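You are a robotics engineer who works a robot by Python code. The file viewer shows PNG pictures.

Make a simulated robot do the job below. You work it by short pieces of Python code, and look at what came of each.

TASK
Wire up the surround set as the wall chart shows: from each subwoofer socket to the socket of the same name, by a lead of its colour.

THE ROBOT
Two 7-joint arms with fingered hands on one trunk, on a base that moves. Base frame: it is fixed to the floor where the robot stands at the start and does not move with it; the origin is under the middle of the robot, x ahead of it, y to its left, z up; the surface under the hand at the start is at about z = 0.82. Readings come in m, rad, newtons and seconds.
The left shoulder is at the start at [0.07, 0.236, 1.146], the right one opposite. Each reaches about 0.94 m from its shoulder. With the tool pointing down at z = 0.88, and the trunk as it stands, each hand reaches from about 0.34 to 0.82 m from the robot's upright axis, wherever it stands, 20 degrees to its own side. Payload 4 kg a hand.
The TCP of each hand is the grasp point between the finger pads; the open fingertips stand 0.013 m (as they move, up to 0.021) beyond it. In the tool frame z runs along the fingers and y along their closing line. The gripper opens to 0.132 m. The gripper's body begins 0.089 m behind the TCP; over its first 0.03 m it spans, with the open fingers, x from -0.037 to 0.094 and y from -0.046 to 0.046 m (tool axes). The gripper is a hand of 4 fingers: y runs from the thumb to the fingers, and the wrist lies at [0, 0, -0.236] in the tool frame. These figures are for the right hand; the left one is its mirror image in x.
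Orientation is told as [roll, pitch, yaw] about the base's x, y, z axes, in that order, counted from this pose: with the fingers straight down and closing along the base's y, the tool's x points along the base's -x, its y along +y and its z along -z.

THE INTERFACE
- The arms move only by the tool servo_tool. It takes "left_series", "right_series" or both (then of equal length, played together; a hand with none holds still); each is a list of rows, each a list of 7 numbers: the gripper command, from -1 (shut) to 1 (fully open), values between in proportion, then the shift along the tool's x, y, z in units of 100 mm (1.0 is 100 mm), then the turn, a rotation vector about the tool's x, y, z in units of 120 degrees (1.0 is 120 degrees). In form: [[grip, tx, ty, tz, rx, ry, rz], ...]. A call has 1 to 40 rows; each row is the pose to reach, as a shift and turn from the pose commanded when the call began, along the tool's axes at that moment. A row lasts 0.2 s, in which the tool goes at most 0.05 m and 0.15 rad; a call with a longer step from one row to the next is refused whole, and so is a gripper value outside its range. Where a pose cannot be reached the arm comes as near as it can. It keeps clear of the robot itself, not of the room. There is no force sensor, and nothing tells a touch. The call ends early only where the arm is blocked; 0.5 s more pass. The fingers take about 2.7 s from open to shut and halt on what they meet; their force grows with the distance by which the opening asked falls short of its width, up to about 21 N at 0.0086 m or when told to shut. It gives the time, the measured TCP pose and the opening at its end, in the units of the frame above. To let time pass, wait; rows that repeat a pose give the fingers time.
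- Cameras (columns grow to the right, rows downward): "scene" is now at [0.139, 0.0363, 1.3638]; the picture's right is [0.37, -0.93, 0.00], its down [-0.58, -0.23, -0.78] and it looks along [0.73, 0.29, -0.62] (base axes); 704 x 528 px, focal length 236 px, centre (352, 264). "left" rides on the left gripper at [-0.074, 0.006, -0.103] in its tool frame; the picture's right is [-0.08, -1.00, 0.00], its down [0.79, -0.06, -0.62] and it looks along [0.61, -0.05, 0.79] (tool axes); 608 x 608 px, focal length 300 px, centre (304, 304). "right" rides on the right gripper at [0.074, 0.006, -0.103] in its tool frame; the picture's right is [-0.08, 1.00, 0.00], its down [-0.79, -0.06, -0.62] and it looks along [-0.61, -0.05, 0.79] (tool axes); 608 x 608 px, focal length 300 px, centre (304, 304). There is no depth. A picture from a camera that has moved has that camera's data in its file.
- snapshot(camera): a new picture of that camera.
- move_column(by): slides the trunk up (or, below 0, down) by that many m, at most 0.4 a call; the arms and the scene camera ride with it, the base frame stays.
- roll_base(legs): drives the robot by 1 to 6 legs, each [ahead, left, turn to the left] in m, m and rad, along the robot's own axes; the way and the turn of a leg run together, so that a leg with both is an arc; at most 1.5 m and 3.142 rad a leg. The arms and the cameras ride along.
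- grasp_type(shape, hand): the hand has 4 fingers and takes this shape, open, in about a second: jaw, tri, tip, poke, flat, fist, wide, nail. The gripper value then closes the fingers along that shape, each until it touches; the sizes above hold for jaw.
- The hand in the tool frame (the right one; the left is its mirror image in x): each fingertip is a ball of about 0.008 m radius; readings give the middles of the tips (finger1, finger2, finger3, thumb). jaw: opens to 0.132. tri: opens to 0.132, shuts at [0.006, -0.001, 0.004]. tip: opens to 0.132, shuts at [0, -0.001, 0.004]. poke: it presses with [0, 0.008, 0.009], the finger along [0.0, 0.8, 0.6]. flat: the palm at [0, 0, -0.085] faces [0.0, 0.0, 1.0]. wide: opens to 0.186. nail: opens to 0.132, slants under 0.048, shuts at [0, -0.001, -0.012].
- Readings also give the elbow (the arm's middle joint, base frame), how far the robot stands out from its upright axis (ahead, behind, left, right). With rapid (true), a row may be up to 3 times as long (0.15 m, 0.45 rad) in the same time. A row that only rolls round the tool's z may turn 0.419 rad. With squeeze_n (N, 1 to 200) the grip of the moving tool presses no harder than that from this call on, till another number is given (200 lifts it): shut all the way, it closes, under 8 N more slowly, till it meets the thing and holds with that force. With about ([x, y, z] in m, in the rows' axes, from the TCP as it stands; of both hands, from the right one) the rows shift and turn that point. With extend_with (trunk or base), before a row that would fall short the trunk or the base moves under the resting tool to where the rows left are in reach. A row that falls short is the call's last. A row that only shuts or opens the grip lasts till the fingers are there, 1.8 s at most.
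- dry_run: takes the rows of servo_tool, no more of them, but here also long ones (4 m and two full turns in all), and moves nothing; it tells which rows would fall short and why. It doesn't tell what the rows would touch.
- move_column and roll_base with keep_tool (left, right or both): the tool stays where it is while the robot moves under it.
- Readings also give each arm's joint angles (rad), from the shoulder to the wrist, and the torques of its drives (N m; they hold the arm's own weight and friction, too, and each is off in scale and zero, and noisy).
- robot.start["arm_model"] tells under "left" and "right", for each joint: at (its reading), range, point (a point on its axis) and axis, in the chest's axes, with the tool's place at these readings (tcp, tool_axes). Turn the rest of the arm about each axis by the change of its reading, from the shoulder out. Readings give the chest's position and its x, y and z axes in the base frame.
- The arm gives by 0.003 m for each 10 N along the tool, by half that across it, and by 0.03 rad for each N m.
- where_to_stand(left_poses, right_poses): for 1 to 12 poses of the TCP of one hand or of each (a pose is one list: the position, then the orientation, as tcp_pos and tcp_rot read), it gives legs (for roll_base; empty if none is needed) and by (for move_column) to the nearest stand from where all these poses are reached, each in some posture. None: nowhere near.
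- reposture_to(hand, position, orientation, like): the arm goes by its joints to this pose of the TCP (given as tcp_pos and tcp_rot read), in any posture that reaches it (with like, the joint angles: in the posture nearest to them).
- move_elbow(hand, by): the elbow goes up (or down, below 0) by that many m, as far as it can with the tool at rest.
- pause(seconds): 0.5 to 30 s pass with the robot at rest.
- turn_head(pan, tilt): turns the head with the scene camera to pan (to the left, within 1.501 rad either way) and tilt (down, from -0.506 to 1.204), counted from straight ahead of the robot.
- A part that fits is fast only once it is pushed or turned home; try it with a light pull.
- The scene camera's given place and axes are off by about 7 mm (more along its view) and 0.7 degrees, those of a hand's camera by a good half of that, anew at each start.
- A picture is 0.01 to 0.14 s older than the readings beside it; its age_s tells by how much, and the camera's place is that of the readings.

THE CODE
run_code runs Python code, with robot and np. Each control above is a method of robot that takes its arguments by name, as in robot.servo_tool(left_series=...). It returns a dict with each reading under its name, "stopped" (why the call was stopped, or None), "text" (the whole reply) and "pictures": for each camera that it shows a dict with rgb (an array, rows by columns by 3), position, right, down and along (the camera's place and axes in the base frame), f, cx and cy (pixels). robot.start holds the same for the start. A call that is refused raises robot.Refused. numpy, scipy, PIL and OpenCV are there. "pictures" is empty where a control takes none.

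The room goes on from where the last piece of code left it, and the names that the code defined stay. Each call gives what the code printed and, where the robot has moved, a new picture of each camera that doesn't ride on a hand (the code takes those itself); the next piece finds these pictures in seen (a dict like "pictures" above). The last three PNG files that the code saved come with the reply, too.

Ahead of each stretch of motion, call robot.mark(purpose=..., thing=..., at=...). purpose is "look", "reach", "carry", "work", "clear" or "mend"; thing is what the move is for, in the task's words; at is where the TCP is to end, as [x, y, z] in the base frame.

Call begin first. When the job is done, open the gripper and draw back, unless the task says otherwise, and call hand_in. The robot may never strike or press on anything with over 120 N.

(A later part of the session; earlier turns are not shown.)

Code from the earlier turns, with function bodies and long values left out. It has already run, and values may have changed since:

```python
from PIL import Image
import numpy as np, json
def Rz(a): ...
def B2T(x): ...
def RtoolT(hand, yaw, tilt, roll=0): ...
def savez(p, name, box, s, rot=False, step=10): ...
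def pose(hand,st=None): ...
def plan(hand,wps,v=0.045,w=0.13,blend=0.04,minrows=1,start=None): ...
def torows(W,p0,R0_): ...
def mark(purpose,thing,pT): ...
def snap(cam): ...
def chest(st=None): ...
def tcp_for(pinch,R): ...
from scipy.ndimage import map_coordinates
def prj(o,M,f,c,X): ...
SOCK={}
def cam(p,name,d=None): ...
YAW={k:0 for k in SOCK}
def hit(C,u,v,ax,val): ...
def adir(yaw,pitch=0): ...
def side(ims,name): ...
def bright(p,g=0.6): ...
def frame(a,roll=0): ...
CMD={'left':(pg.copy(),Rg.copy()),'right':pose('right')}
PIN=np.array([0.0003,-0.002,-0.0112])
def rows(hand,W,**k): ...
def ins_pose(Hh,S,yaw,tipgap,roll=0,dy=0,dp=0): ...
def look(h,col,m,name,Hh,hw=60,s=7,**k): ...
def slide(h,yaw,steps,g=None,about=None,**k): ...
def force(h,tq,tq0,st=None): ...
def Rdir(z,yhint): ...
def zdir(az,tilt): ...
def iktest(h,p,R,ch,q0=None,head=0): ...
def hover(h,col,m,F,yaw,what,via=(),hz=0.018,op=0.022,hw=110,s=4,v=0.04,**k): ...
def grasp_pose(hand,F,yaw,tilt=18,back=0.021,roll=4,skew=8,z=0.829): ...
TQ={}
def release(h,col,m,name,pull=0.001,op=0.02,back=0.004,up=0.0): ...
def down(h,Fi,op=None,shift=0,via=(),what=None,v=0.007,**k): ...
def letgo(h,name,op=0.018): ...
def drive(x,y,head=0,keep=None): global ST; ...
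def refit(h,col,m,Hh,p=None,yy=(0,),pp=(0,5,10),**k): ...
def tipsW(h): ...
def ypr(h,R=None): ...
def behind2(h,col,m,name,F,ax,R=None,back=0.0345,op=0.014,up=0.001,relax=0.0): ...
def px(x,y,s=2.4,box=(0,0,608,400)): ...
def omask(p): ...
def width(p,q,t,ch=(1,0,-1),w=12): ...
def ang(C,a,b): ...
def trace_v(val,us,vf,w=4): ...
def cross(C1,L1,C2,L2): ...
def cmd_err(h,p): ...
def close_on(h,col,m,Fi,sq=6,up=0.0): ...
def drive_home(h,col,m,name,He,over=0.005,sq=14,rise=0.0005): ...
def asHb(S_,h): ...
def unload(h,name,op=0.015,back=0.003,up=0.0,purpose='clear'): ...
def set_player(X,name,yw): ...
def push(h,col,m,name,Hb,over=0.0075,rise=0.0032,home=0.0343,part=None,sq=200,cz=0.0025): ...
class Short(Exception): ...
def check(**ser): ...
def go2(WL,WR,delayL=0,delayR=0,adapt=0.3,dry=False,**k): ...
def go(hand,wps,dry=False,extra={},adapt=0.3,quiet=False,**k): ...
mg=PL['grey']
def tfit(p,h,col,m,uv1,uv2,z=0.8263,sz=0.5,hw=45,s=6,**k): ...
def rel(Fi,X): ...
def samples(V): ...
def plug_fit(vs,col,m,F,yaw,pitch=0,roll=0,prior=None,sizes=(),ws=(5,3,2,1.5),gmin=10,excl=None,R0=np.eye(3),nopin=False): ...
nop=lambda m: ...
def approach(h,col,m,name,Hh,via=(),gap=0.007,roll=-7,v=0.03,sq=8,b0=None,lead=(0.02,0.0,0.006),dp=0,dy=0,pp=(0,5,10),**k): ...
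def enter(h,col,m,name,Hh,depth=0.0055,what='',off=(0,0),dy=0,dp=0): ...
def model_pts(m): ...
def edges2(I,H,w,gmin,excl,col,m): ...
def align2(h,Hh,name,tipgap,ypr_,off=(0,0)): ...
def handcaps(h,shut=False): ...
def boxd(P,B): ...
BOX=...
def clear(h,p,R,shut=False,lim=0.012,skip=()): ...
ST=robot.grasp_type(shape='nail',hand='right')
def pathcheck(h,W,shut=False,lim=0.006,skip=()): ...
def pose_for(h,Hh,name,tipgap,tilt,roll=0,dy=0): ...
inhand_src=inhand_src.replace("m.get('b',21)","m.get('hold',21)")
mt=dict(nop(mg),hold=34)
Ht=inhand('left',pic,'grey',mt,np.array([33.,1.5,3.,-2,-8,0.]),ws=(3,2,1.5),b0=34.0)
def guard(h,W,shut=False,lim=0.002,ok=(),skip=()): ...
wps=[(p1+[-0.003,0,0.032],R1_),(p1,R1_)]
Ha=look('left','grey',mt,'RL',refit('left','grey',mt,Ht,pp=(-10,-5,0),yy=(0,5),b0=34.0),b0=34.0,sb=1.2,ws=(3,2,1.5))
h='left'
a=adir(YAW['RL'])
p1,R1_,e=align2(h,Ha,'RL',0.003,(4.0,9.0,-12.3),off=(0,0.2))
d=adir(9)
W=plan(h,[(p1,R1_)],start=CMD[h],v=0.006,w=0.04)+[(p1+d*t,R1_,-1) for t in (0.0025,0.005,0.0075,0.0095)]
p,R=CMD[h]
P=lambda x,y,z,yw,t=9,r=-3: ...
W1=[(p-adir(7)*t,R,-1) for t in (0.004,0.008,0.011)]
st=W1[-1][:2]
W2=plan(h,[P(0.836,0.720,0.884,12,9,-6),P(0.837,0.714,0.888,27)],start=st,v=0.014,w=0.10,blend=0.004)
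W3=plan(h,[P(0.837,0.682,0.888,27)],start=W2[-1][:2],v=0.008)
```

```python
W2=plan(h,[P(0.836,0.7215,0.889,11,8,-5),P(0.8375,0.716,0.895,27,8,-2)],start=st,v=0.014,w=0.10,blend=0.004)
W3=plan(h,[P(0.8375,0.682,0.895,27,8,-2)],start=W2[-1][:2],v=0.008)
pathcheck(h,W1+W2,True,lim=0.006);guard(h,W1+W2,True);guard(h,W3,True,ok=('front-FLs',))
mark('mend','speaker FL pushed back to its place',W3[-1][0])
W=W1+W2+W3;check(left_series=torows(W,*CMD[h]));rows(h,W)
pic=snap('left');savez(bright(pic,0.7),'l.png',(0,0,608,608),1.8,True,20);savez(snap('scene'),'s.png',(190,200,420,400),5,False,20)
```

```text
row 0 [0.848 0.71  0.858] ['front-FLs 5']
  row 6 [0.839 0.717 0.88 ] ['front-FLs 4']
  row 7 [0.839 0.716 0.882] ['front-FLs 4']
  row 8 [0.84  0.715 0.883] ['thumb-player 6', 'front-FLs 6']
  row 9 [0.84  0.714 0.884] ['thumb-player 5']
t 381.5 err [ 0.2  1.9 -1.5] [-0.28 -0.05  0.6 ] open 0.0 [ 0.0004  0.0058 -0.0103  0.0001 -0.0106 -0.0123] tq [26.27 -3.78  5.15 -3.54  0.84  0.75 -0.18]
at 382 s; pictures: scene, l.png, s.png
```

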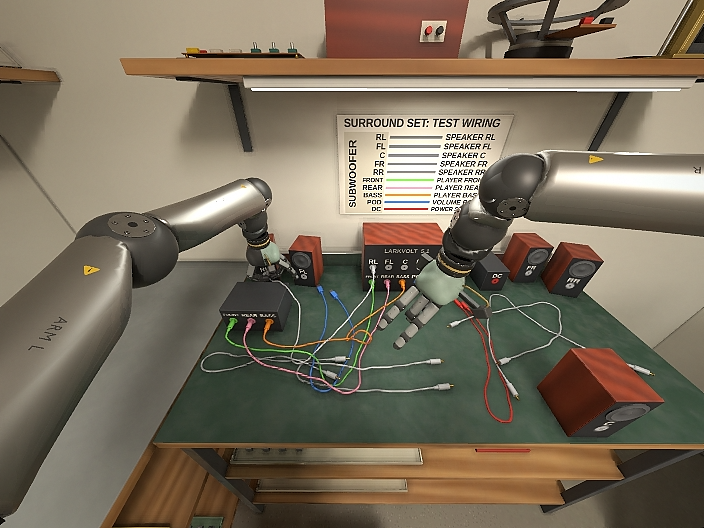

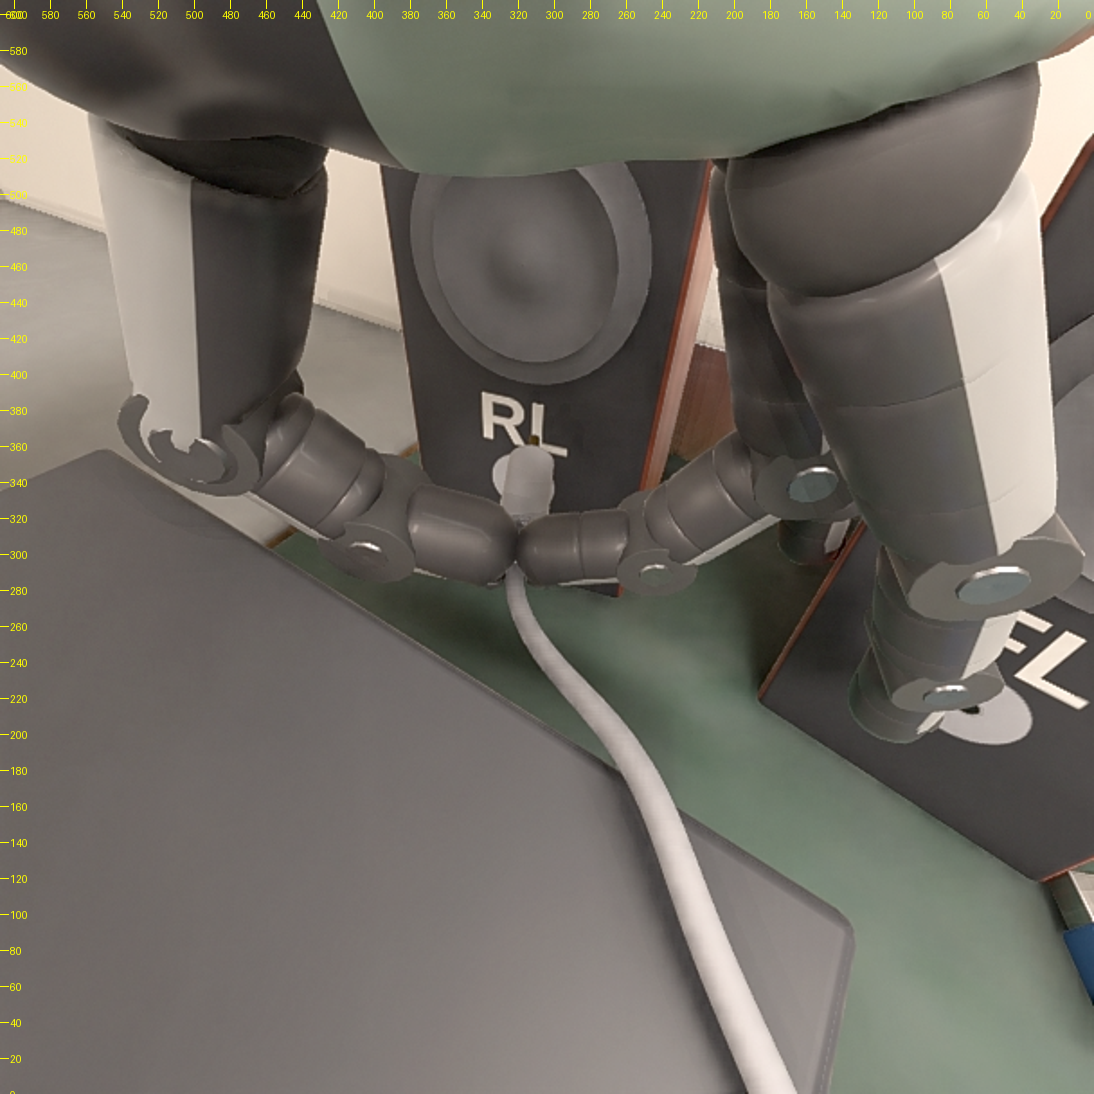

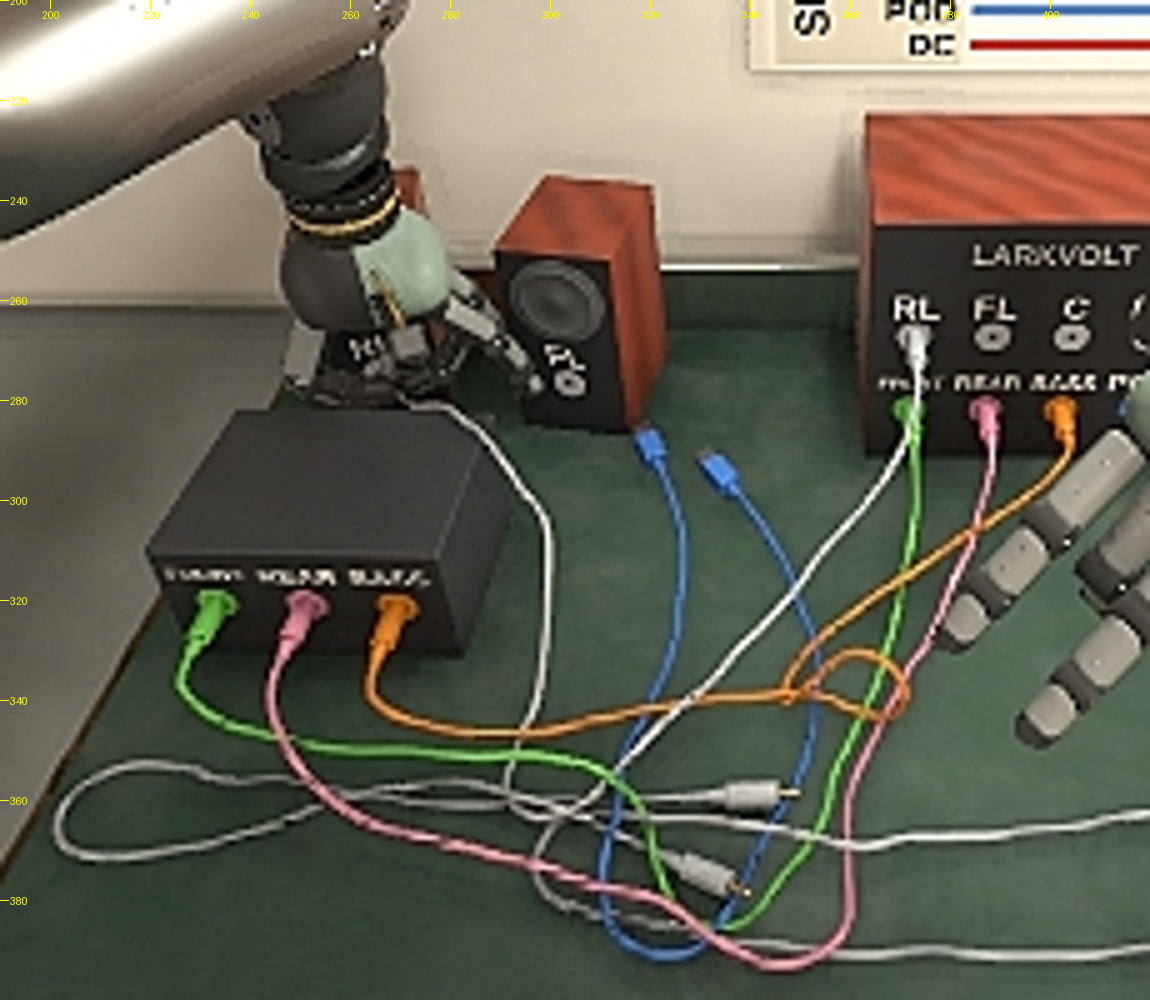

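```python
C=cam(pic,'left');A=hit(C,187,221,2,0.82);B=hit(C,30,119,2,0.82);yF=np.degrees(np.arctan2(*(A-B)[[1,0]]))-90;print('FL',A,B,np.linalg.norm(A-B),yF,(A+B)/2)
SOCK['FL']=np.r_[((A+B)/2)[:2],0.8648];YAW['FL']=yF;BOX['FLs']=(tuple(SOCK['FL'][:2]),yF,0.1,0.079,0.968)
p1,R1_=ins_pose(Ha,SOCK['RL'],YAW['RL'],0.004,roll=-8,dy=0,dp=0);print(ypr(h,R1_))
wps=[P(0.837,0.700,0.890,18,8,-4),(p1,R1_)]
W=plan(h,wps,start=CMD[h],v=0.014,w=0.09,blend=0.008);pathcheck(h,W,True,lim=0.006);guard(h,W[2:],True,lim=0.0005)
mark('carry','grey lead to speaker RL',p1)
go(h,wps,v=0.014,w=0.09,blend=0.008);print(ypr(h))
Ha=look(h,'grey',mt,'RL',refit(h,'grey',mt,Ha,pp=(-4,0,3),yy=(0,3),b0=34.0),b0=34.0,sb=1.2,ws=(3,2,1.5))
```

```text
FL [0.8868 0.6234 0.82  ] [0.8742 0.5446 0.82  ] 0.07974814747809732 -9.105308790723512 [0.8805 0.584  0.82  ]
[10.8  7.6 -7.8]
  row 0 [0.84  0.684 0.883] ['front-FLs -7']
  row 1 [0.839 0.69  0.881] ['front-FLs -4']
  row 2 [0.839 0.697 0.877] ['front-FLs -1']
  row 3 [0.841 0.701 0.869] ['front-FLs 1']
  row 4 [0.842 0.703 0.862] ['front-FLs 3']
  row 5 [0.843 0.704 0.858] ['front-FLs 3']
Traceback (most recent call last):
  File "code193", line 5, in <module>
    W=plan(h,wps,start=CMD[h],v=0.014,w=0.09,blend=0.008);pathcheck(h,W,True,lim=0.006);guard(h,W[2:],True,lim=0.0005)
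                                                                                        ~~~~~^^^^^^^^^^^^^^^^^^^^^^^^^
  File "code189", line 7, in guard
    if bad: raise Exception('path not clear: %s'%bad)
            ^^^^^^^^^^^^^^^^^^^^^^^^^^^^^^^^^^^^^^^^^
Exception: path not clear: [(0, array([0.839, 0.697, 0.877]), ['front-FLs -1'])]
at 382 s; pictures: none, as the robot has not moved
```

```python
print(tipsW(h).round(4),ST['left_fingertips'])
wps=[P(0.8365,0.706,0.888,17,8,-4),(p1,R1_)]
W=plan(h,wps,start=CMD[h],v=0.014,w=0.09,blend=0.008);guard(h,W[3:],True,lim=0.001)
mark('carry','grey lead to speaker RL',p1)
go(h,wps,v=0.014,w=0.09,blend=0.008);print(ypr(h))
Ha=look(h,'grey',mt,'RL',refit(h,'grey',mt,Ha,pp=(-4,0,3),yy=(0,3),b0=34.0),b0=34.0,sb=1.2,ws=(3,2,1.5))
```

```text
[[0.8566 0.6041 0.8786]
 [0.8415 0.6771 0.8929]
 [0.8944 0.6298 0.8826]
 [0.8333 0.6914 0.8942]] [[-0.0222, 0.0769, 0.0038], [0.0004, 0.0058, -0.0103], [0.0233, 0.0718, 0.0059], [0.0001, -0.0106, -0.0123]]
left t 383.1 p [0.8435 0.7027 0.8563] open 0.0 q [ 1.79  0.33 -2.23  0.72 -1.1   0.6   0.72] elb [0.5  0.74 1.2 ] stopped None
  err [ 0.8 -1.2 -2. ] [-0.03  0.33  0.05] tq [26.38  0.15  4.34 -4.84  0.34 -0.33  0.04]
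[10.9  7.3 -7.7]
inhand [33.5  3.4  3.6  1.7 -1.7 -0. ] b 33.8 tips off [-0.   6.8] 67 67 sd [0.43 0.07 0.36 0.36 0.55]
inhand [33.4  3.4  3.6  1.7 -1.7 -0. ] b 33.7 tips off [-0.   6.6] 69 70 sd [0.49 0.08 0.41 0.35 0.56]
ring [0.8885 0.7175 0.8643] share 0.79 | tip->hole by size [ 3.7 -0.5 -0.3] by plane [ 3.2 -0.5  0. ] plug yaw/pitch [0.9 5.3]
at 383 s; pictures: scene, a.png
```

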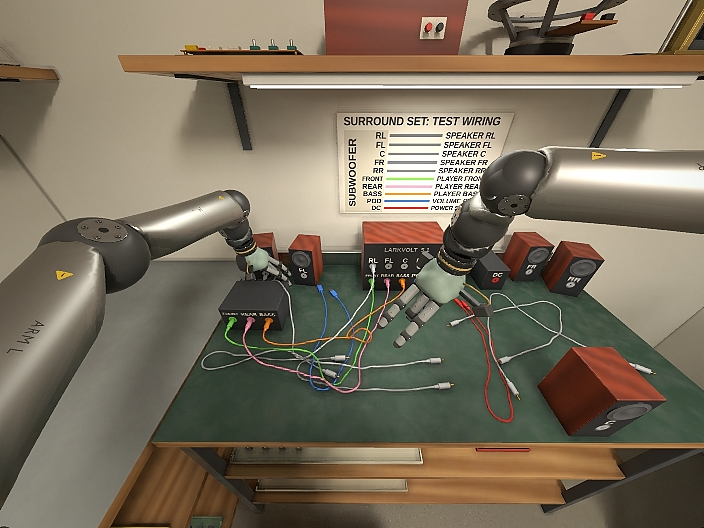

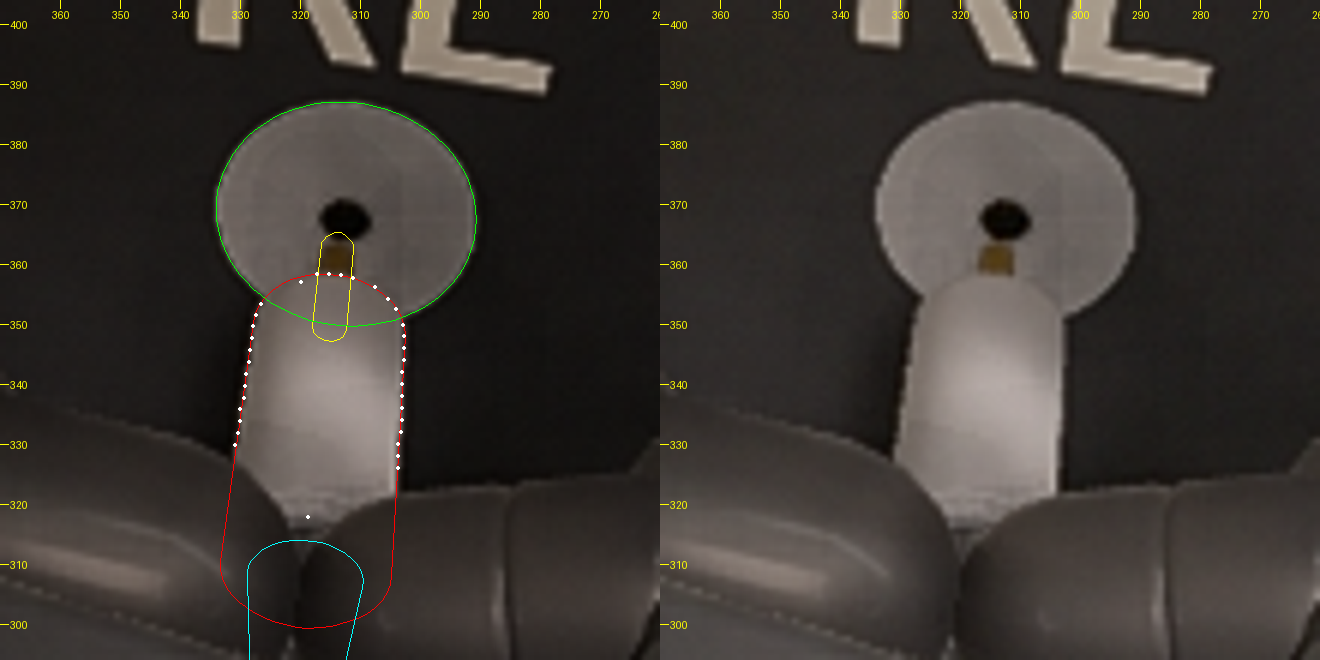

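```python
inhand_src=inhand_src.replace("return [(b-m.get('hold',21))/8.0,np.linalg.norm(perp)/8.0]","return ([(b-m['hold'])/0.7,((frame(a).T@perp)[2]-m['tz'])/0.25,(frame(a).T@perp)[1]/2] if 'tz' in m else [(b-m.get('hold',21))/8.0,np.linalg.norm(perp)/8.0])")
exec(inhand_src,globals());mt=dict(nop(mg),hold=34.0,tz=3.9)
x0=Ha['x'].copy();x0[4]=-6;Ha=look(h,'grey',mt,'RL',dict(x=x0),ws=(3,2,1.5))
```

```text
inhand [33.5  3.5  3.1  2.2 -7.3 -0. ] b 34.3 tips off [0.2 3.9] 67 71 sd [0.21 0.06 0.21 0.33 0.36]
ring [0.8885 0.7175 0.8644] share 0.79 | tip->hole by size [ 3.5 -0.4  1.3] by plane [ 2.9 -0.4  1.6] plug yaw/pitch [ 0.7 -0.2]
at 383 s; pictures: a.png
```

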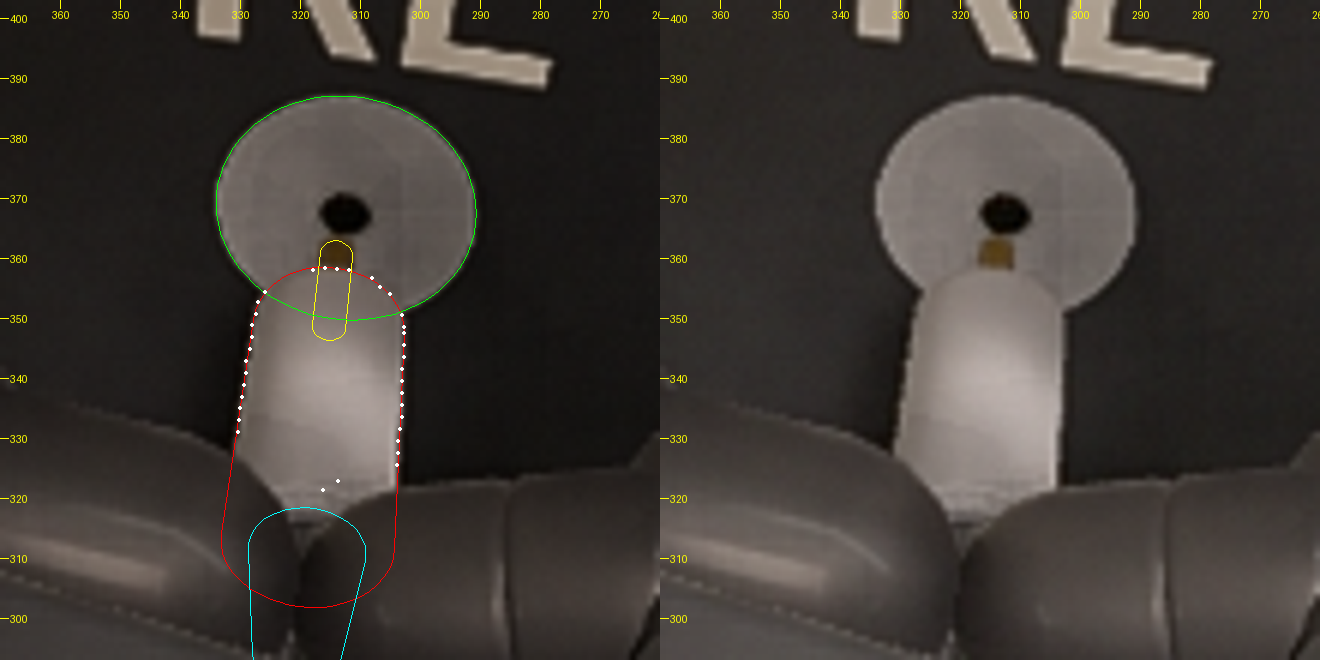

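```python
He=enter(h,'grey',mt,'RL',Ha,depth=0.0105,what='grey plug into speaker RL');print(tipsW(h).round(4))
```

```text
t 384.5 err [-1.8 -2.7 -0.6] [-0.09 -0.01  0.28] open 0.0 [ 0.0004  0.0058 -0.0103  0.0001 -0.0106 -0.0123] tq [28.8   0.53  3.43 -7.45  1.54 -1.21  0.01]
  force [5.7 1.6 1.8]
inhand [33.3  4.   2.4  3.5 -8.5 -0. ] b 34.5 tips off [0.4 3.9] 64 67 sd [0.21 0.07 0.22 0.4  0.36]
inhand [33.3  4.   2.4  3.5 -8.4 -0. ] b 34.4 tips off [0.4 3.9] 64 64 sd [0.22 0.07 0.23 0.4  0.37]
ring [0.8908 0.7172 0.8655] share 0.75 | tip->hole by size [-6.  -0.2  1. ] by plane [-8.7 -0.2  2.9] plug yaw/pitch [ 1.3 -1.2]
[[0.8475 0.6243 0.862 ]
 [0.8545 0.6996 0.8692]
 [0.891  0.6329 0.8675]
 [0.851  0.7157 0.8688]]
at 385 s; pictures: scene, a.png
```

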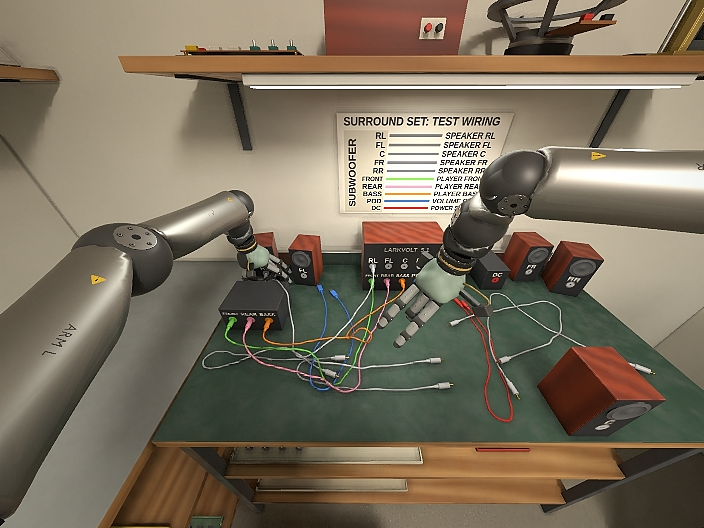

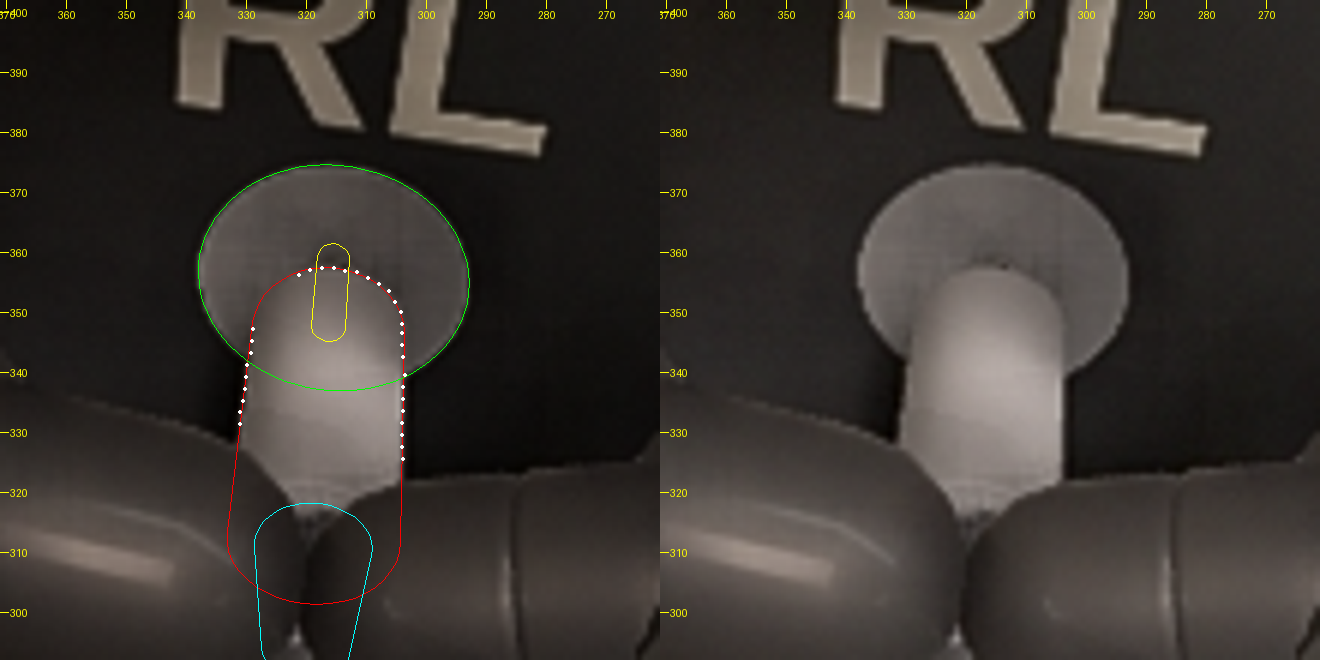

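```python
def upd(name,X,yaw=None):
    SOCK[name]=np.array([X[0],X[1],SOCK[name][2]])
    if yaw is not None: YAW[name]=yaw
slide(h,12.4,[(2.5,0.8,0.2),(5,1.6,0.4),(7.5,2.2,0.5),(10.5,2.8,0.5)],squeeze_n=200);print(force(h,ST[h+'_joint torques'],TQ[h]))
upd('RL',np.array([0.8908,0.7172,0])+adir(18)*0.008)
He=look(h,'grey',mt,'RL',refit(h,'grey',mt,He,pp=(0,3)),ws=(3,2,1.5));print(tipsW(h).round(4));savez(bright(He['pic'],0.6),'l.png',(150,250,500,540),3,True,20)
```

```text
t 385.8 err [-4.4  2.4 -2.3] [-0.17  0.38  0.28] open 0.0 [ 0.0004  0.0058 -0.0103  0.0001 -0.0106 -0.0123] tq [ 32.14  -3.26   3.54 -10.69   4.3   -1.99  -0.04]
[18.1 -1.4  3.1]
inhand [33.3  4.7  2.9  4.4 -7.7 -0. ] b 34.4 tips off [0.2 3.9] 64 68 sd [0.21 0.06 0.22 0.34 0.37]
inhand [33.3  4.7  2.8  4.4 -7.8 -0. ] b 34.4 tips off [0.3 3.9] 65 68 sd [0.2  0.06 0.21 0.35 0.35]
Traceback (most recent call last):
  File "code197", line 6, in <module>
    He=look(h,'grey',mt,'RL',refit(h,'grey',mt,He,pp=(0,3)),ws=(3,2,1.5));print(tipsW(h).round(4));savez(bright(He['pic'],0.6),'l.png',(150,250,500,540),3,True,20)
  File "code34", line 20, in look
    tip=Fw+Rp[:,0]*m['Lp'];X=G['X'];oo,d=rayC(C,*G['uv']);Xp=oo+d*((SOCK[name]-oo)@a)/(d@a)
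                             ~^^^^^
TypeError: 'NoneType' object is not subscriptable
at 386 s; pictures: scene, a.png
```

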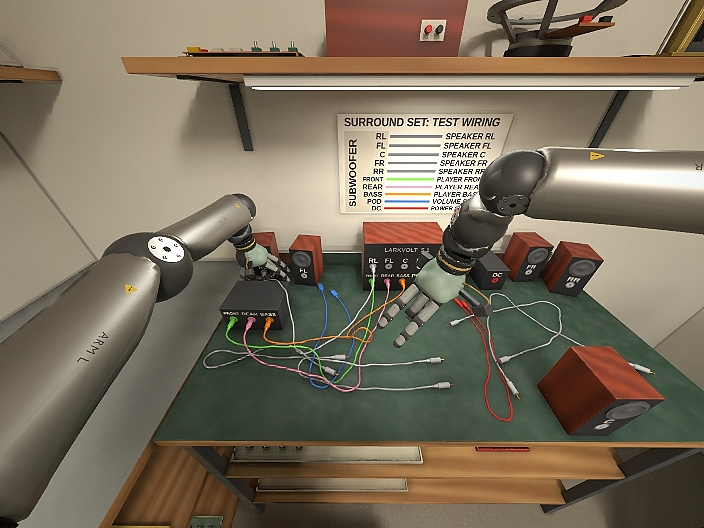

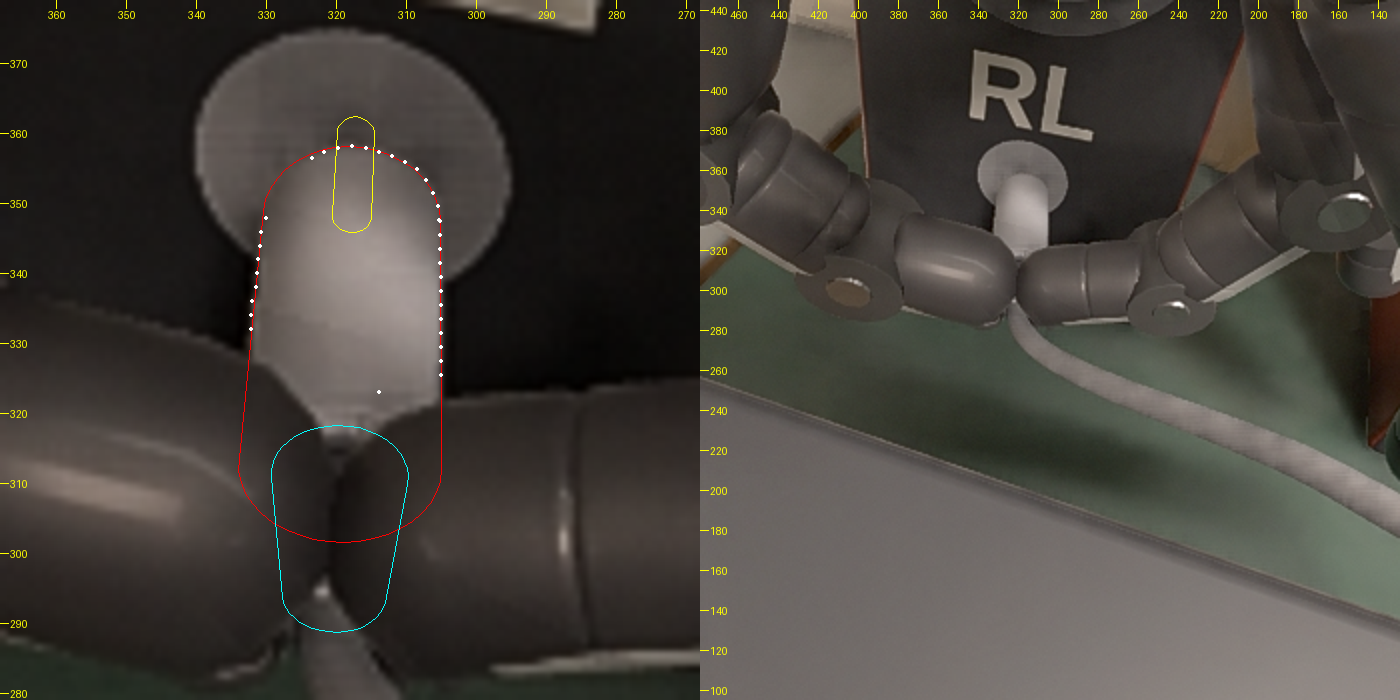

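```python
from scipy.optimize import least_squares
from scipy.ndimage import gaussian_filter
def face_track(h,pref,Xr,yr,p,X0,y0,us=(-0.022,0.022),zs=(0.008,0.045),show=True):
    Cr=cam(pref,h);C=cam(p,h);U,Z=np.meshgrid(np.arange(us[0],us[1],0.0004),np.arange(zs[0],zs[1],0.0004))
    def samp(I,C,X,y):
        Pw=np.array(X)+U.ravel()[:,None]*frame(adir(y))[:,1]+Z.ravel()[:,None]*[0,0,1.];q=prj(*C,Pw);v=map_coordinates(I,[q[:,1]-.5,q[:,0]-.5],order=1,mode='nearest').reshape(U.shape)
        v=v-gaussian_filter(v,10);return v/np.sqrt((v**2).mean())
    x=np.array([X0[0]*1000,X0[1]*1000,y0,X0[2]*1000])
    for sg in (4,2,0.8):
        g=lambda q:gaussian_filter(np.log(np.asarray(q['rgb']).astype(float).mean(2)+10),sg);Ir,I=g(pref),g(p);ref=samp(Ir,Cr,Xr,yr)
        r=least_squares(lambda x:np.r_[(samp(I,C,np.array([x[0],x[1],x[3]])/1000,x[2])-ref).ravel(),(x[3]-Xr[2]*1000)*3],x,diff_step=None,x_scale=1,jac='3-point',loss='soft_l1',f_scale=0.5);x=r.x
    X=np.array([x[0],x[1],x[3]])/1000;print('face',X,'yaw %.1f'%x[2],'rms %.2f'%np.sqrt((r.fun**2).mean()))
    if show: side([Image.fromarray(np.clip(128+50*v[::-1,::-1],0,255).astype(np.uint8)).resize((440,370)) for v in (ref,samp(I,C,X,x[2]))],'b.png')
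    return X,x[2]
pic=snap(h);RLref=(Ha['pic'],Ha['X'],12.4)
X,y_=face_track(h,*RLref,pic,np.array([0.893,0.726,0.8645]),9);upd('RL',X,y_)
He=look(h,'grey',mt,'RL',He,ws=(3,2,1.5));print(ypr(h),tipsW(h).round(4))
```

```text
face [0.8963 0.7262 0.8649] yaw 6.9 rms 0.20
inhand [33.3  4.7  2.9  4.4 -7.7 -0. ] b 34.4 tips off [0.2 3.9] 66 67 sd [0.22 0.06 0.22 0.35 0.38]
ring [0.8962 0.7262 0.865 ] share 0.76 | tip->hole by size [-7.1 -0.7  1.2] by plane [-7.  -0.7  1.1] plug yaw/pitch [ 7.7 -0.9]
[10.5  7.3 -7.8] [[0.8546 0.6344 0.8609]
 [0.8617 0.7097 0.868 ]
 [0.899  0.6424 0.8662]
 [0.8581 0.7258 0.8677]]
at 386 s; pictures: b.png, a.png
```

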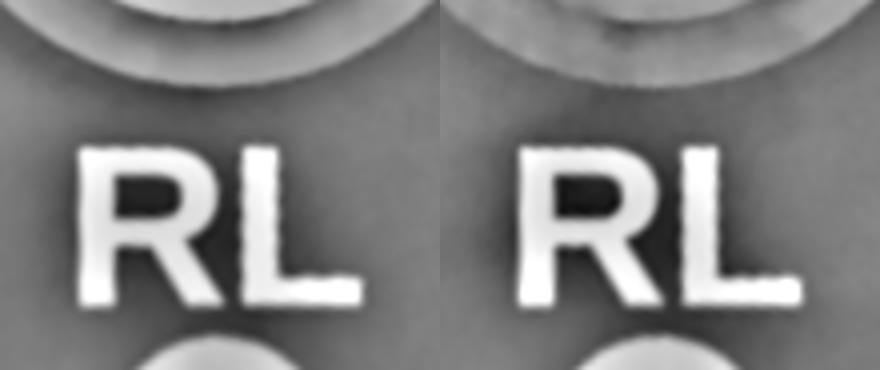

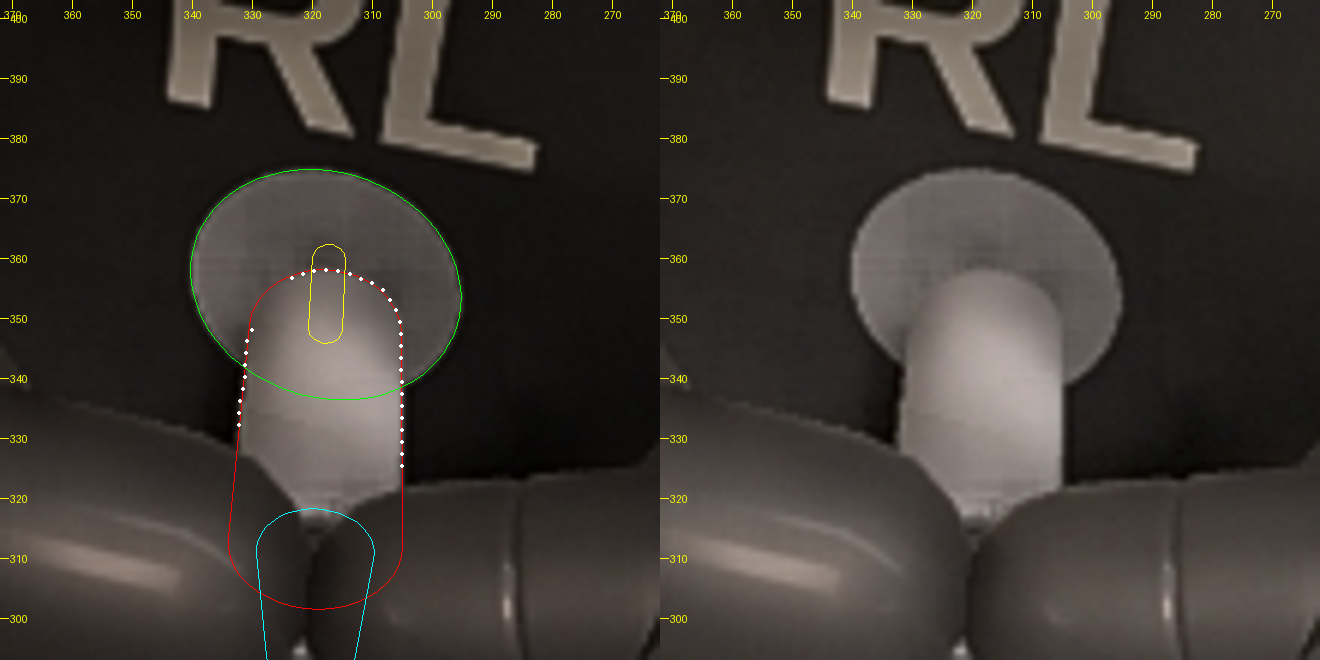

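```python
p,R=CMD[h];pin0=p+R@PIN;act=pose(h)[0]+pose(h)[1]@PIN;print(pin0,act)
tg=np.array([0.8655,act[1]+0.0185,pin0[2]]);W=[]
for t in (0.12,0.3,0.5,0.7,0.88,1.0):
    Rn=Rz(np.radians(-12.0*t))@R;W.append((tcp_for(pin0+(tg-pin0)*t,Rn),Rn,-1))
BOX['RLs']=((0.9003,0.7375),0,0.1,0.079,0.968);pathcheck(h,W,True,lim=0.005)
rows(h,W);print(force(h,ST[h+'_joint torques'],TQ[h]))
X,y_=face_track(h,*RLref,snap(h),np.array([0.9,0.736,0.8645]),1);upd('RL',X,y_)
He=look(h,'grey',mt,'RL',He,ws=(4,3,2,1.5));print(ypr(h),tipsW(h).round(4))
```

```text
[0.8643 0.7149 0.8701] [0.86   0.7174 0.8678]
t 386.9 err [-2.6 -9.1 -1.7] [-0.26  0.23  3.95] open 0.0 [ 0.0004  0.0058 -0.0103  0.0001 -0.0106 -0.0123] tq [31.73 -1.6   2.5  -9.92  2.77 -1.55 -0.11]
[11.4 -0.3  5. ]
face [0.8982 0.7351 0.864 ] yaw 2.0 rms 0.15
inhand [33.2  5.9  2.6  6.3 -8.2 -0. ] b 34.5 tips off [0.1 3.9] 76 79 sd [0.2  0.06 0.2  0.32 0.33]
ring [0.8977 0.735  0.8643] share 0.75 | tip->hole by size [-7.4 -0.5  1.2] by plane [-7.  -0.4  0.9] plug yaw/pitch [ 6.  -1.5]
[ 2.1  7.5 -8. ] [[0.8453 0.6455 0.8617]
 [0.8632 0.7189 0.8686]
 [0.8904 0.647  0.8671]
 [0.862  0.7354 0.8682]]
at 387 s; pictures: scene, b.png, a.png
```

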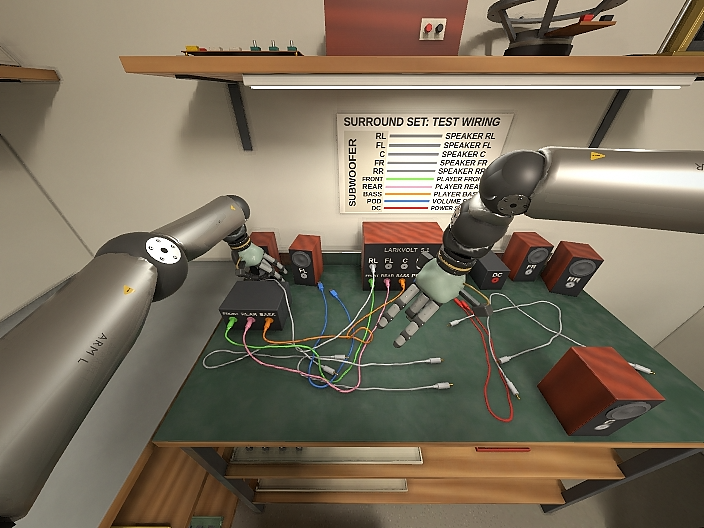

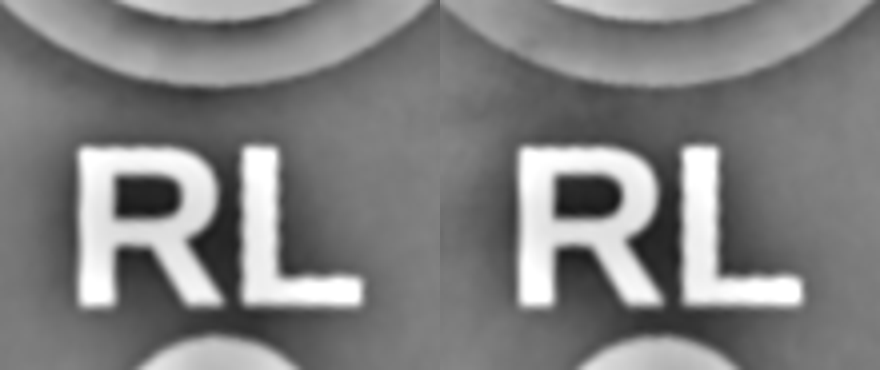

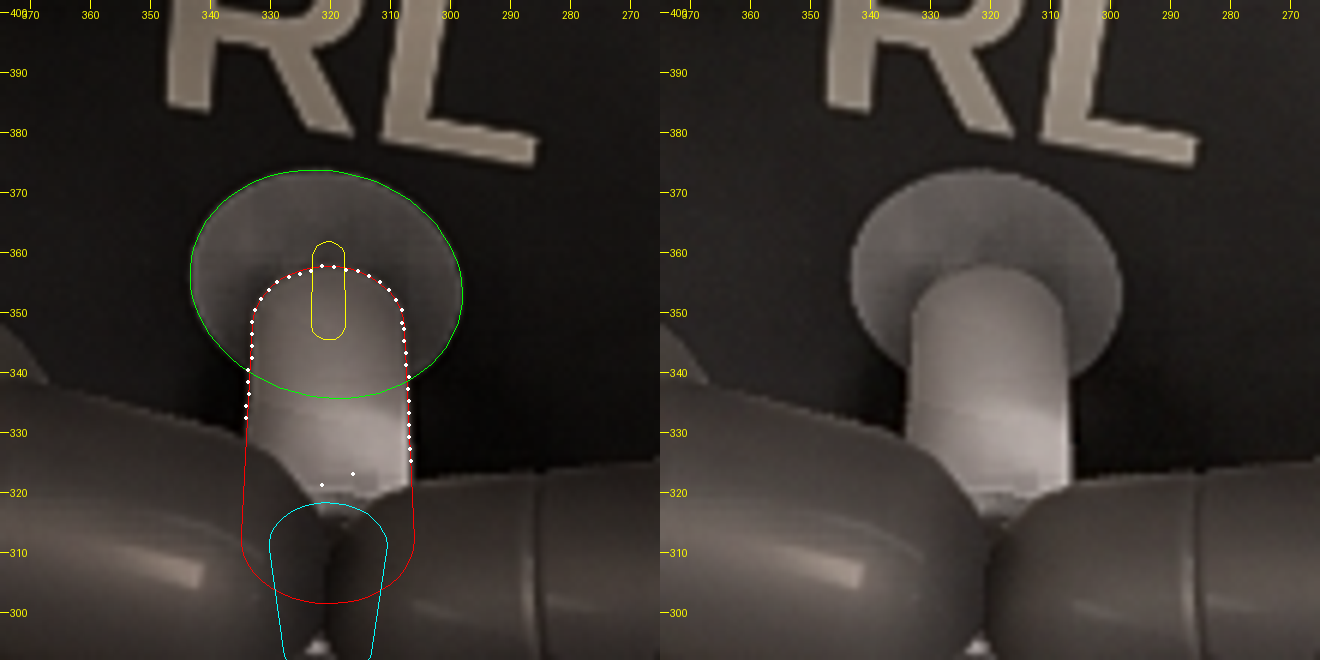

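```python
print(ST['text'][:900]);print(ST['left_joint angles']);print([ (j['range']) for j in robot.start['arm_model']['left']['joints']] if 'joints' in robot.start['arm_model']['left'] else robot.start['arm_model']['left'].keys());print(chest(ST)[0],B2T(chest(ST)[0]))
```

```text
time: 386.9
left_tcp_pos: [0.6441, 0.9245, 0.8576]
left_tcp_rot: [0.141, 0.13, -2.821]
left_opening: 0.0
left_shape: nail
left_fingertips: [[-0.0222, 0.0769, 0.0038], [0.0004, 0.0058, -0.0103], [0.0232, 0.0778, 0.0044], [0.0001, -0.0106, -0.0123]]
left_joint angles: [1.724, 0.197, -2.541, 0.44, -0.922, 0.967, 0.628]
left_joint torques: [31.73, -1.6, 2.5, -9.92, 2.77, -1.55, -0.11]
left_elbow: [0.3014, 0.8148, 1.171]
left hand out of reach, approached as far as the arm can: row 5 (row 5: joint 3 at its end (1 is at the shoulder); short by 0.006 m and 0.035 rad)
right_tcp_pos: [0.5071, 0.4179, 0.9795]
right_tcp_rot: [0.072, -0.208, 0.947]
right_opening: 0.0165
right_shape: nail
right_fingertips: [[0.023, 0.1022, -0.0113], [0.0001, 0.0159, -0.0108], [-0.0229, 0.1019, -0.0121], [0.0004, -0.0174, -0.013]]
right_joint angles: [2.227, 0.719, -1.972, 2.0, -1.183, 0.401, 0.623]
right_joint torque
[1.724, 0.197, -2.541, 0.44, -0.922, 0.967, 0.628]
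dict_keys(['at', 'range', 'point', 'axis', 'slides', 'tcp', 'tool_axes'])
[0.0945 0.4217 1.1427] [0.2017 0.3822 1.1427]
at 387 s; pictures: none, as the robot has not moved
```

```python
print({k:v for k,v in ST.items() if 'stand' in k or 'robot' in k or 'ahead' in k})
CMD[h]=(CMD[h][0],CMD[h][1])
pa,Ra=pose(h);print(pa,ypr(h))
def dr(h,W,start):
    r=robot.dry_run(**{h+'_series':torows(W,*start)});return r['text'][:330].replace('\n',' | ')
```

```text
{'robot x, y, heading': [-0.0233, 0.4327, 0.261], 'stands out': [0.806, 0.288, 0.395, 0.52]}
[0.864  0.7233 0.8576] [ 2.1  7.5 -8. ]
at 387 s; pictures: none, as the robot has not moved
```

```python
print(robot.start['arm_model']['left']['range'])
# what pose is the robot's own 'commanded' now? assume the reached one
st=(pa+np.array([0.0026,0,0.0017]),Ra)
for yw,t_,rl in [(-3,7.5,-8),(-3,10,-8),(-3,10,-2),(-3,12,-2),(0,10,-2),(0,10,2),(-3,10,4),(2,9,0)]:
    Rn=RtoolT(h,yw,t_,rl);W=plan(h,[(tcp_for([0.8645,0.7365,0.869],Rn),Rn),(tcp_for([0.873,0.7375,0.869],Rn),Rn)],start=st,v=0.004,w=0.04,blend=0.001)
    print(yw,t_,rl,len(W),dr(h,W,st)[:200])
```

```text
[[-1.15192, 2.96706], [-0.40143, 2.56563], [-2.56563, 2.56563], [0.03491, 2.51327], [-1.46608, 1.46608], [-2.00713, 2.00713], [-3.00197, 3.00197]]
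-3 7.5 -8 7 left hand would fall short: row 3, 4, 5, 6, 7 (row 3: joint 3 at its end (1 is at the shoulder); short by 0.003 m and 0.035 rad; another posture of the arm reaches the last pose; with extend_with the 
-3 10 -8 7 every row is in reach | left fingertips at the last pose, as now bent (base frame): [[0.644, 0.858, 0.861], [0.649, 0.933, 0.869], [0.689, 0.867, 0.87], [0.645, 0.95, 0.868]]
-3 10 -2 8 every row is in reach | left fingertips at the last pose, as now bent (base frame): [[0.644, 0.859, 0.853], [0.649, 0.933, 0.868], [0.689, 0.867, 0.861], [0.645, 0.95, 0.869]]
-3 12 -2 8 every row is in reach | left fingertips at the last pose, as now bent (base frame): [[0.645, 0.859, 0.852], [0.649, 0.933, 0.868], [0.689, 0.867, 0.862], [0.645, 0.95, 0.869]]
0 10 -2 7 every row is in reach | left fingertips at the last pose, as now bent (base frame): [[0.648, 0.859, 0.853], [0.65, 0.933, 0.868], [0.692, 0.87, 0.861], [0.645, 0.949, 0.869]]
0 10 2 9 every row is in reach | left fingertips at the last pose, as now bent (base frame): [[0.648, 0.86, 0.847], [0.649, 0.933, 0.867], [0.692, 0.87, 0.856], [0.645, 0.949, 0.87]]
-3 10 4 10 every row is in reach | left fingertips at the last pose, as now bent (base frame): [[0.644, 0.861, 0.844], [0.649, 0.933, 0.867], [0.688, 0.869, 0.853], [0.645, 0.949, 0.87]]
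2 9 0 8 left hand would fall short: row 7, 8 (row 7: joint 3 at its end (1 is at the shoulder); short by 0.004 m and 0.0 rad; another posture of the arm reaches the last pose; with extend_with the robot looks
at 387 s; pictures: scene
```

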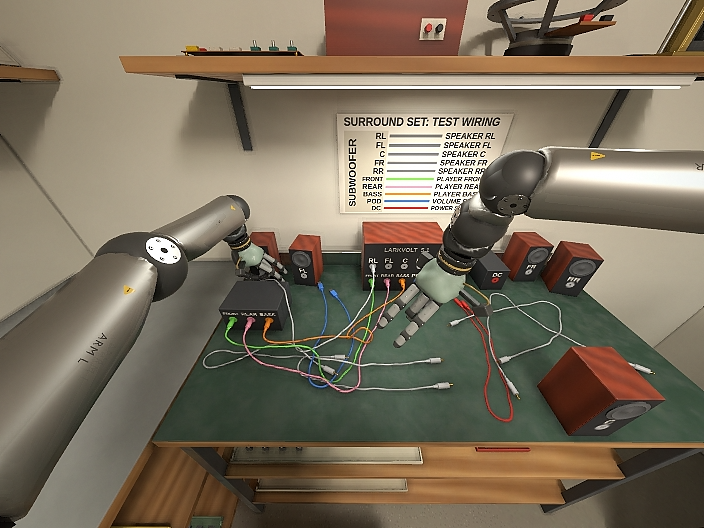

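```python
CMD[h]=(st[0]+np.array([-0.0015,0.0012,0]),st[1]);Rn=RtoolT(h,-3,10.8,-5)
W=plan(h,[(tcp_for([0.8655,0.7350,0.8698],Rn),Rn)],start=CMD[h],v=0.004,w=0.04);check(left_series=torows(W,*CMD[h]));pathcheck(h,W,True,lim=0.004)
rows(h,W);print(force(h,ST[h+'_joint torques'],TQ[h]),ST['left_joint angles'])
X,y_=face_track(h,*RLref,snap(h),np.array([0.9,0.737,0.8645]),1);upd('RL',X,y_)
He=look(h,'grey',mt,'RL',He,ws=(4,3,2,1.5));print(ypr(h),tipsW(h).round(4))
```

```text
t 388.3 err [-3.  -0.5 -0.8] [-0.13 -0.24 -0.19] open 0.0 [ 0.0004  0.0058 -0.0103  0.0001 -0.0106 -0.0123] tq [30.76 -1.61  3.61 -9.16  2.9  -1.45 -0.08]
[10.7  0.1  3.3] [1.747, 0.267, -2.379, 0.55, -0.997, 0.745, 0.469]
face [0.9002 0.7376 0.8652] yaw 0.0 rms 0.15
inhand [ 32.6   6.9   1.5   8.1 -10.2  -0.1] b 34.5 tips off [0.1 3.9] 72 72 sd [0.21 0.06 0.21 0.35 0.35]
ring [0.9003 0.7376 0.8652] share 0.75 | tip->hole by size [-6.8 -0.4  0.5] by plane [-7.  -0.4  0.6] plug yaw/pitch [ 4.7 -0. ]
[-3.2 11.  -5.1] [[0.8387 0.6554 0.8571]
 [0.8623 0.7267 0.8689]
 [0.8833 0.6527 0.8653]
 [0.8625 0.7432 0.8693]]
at 388 s; pictures: scene, b.png, a.png
```

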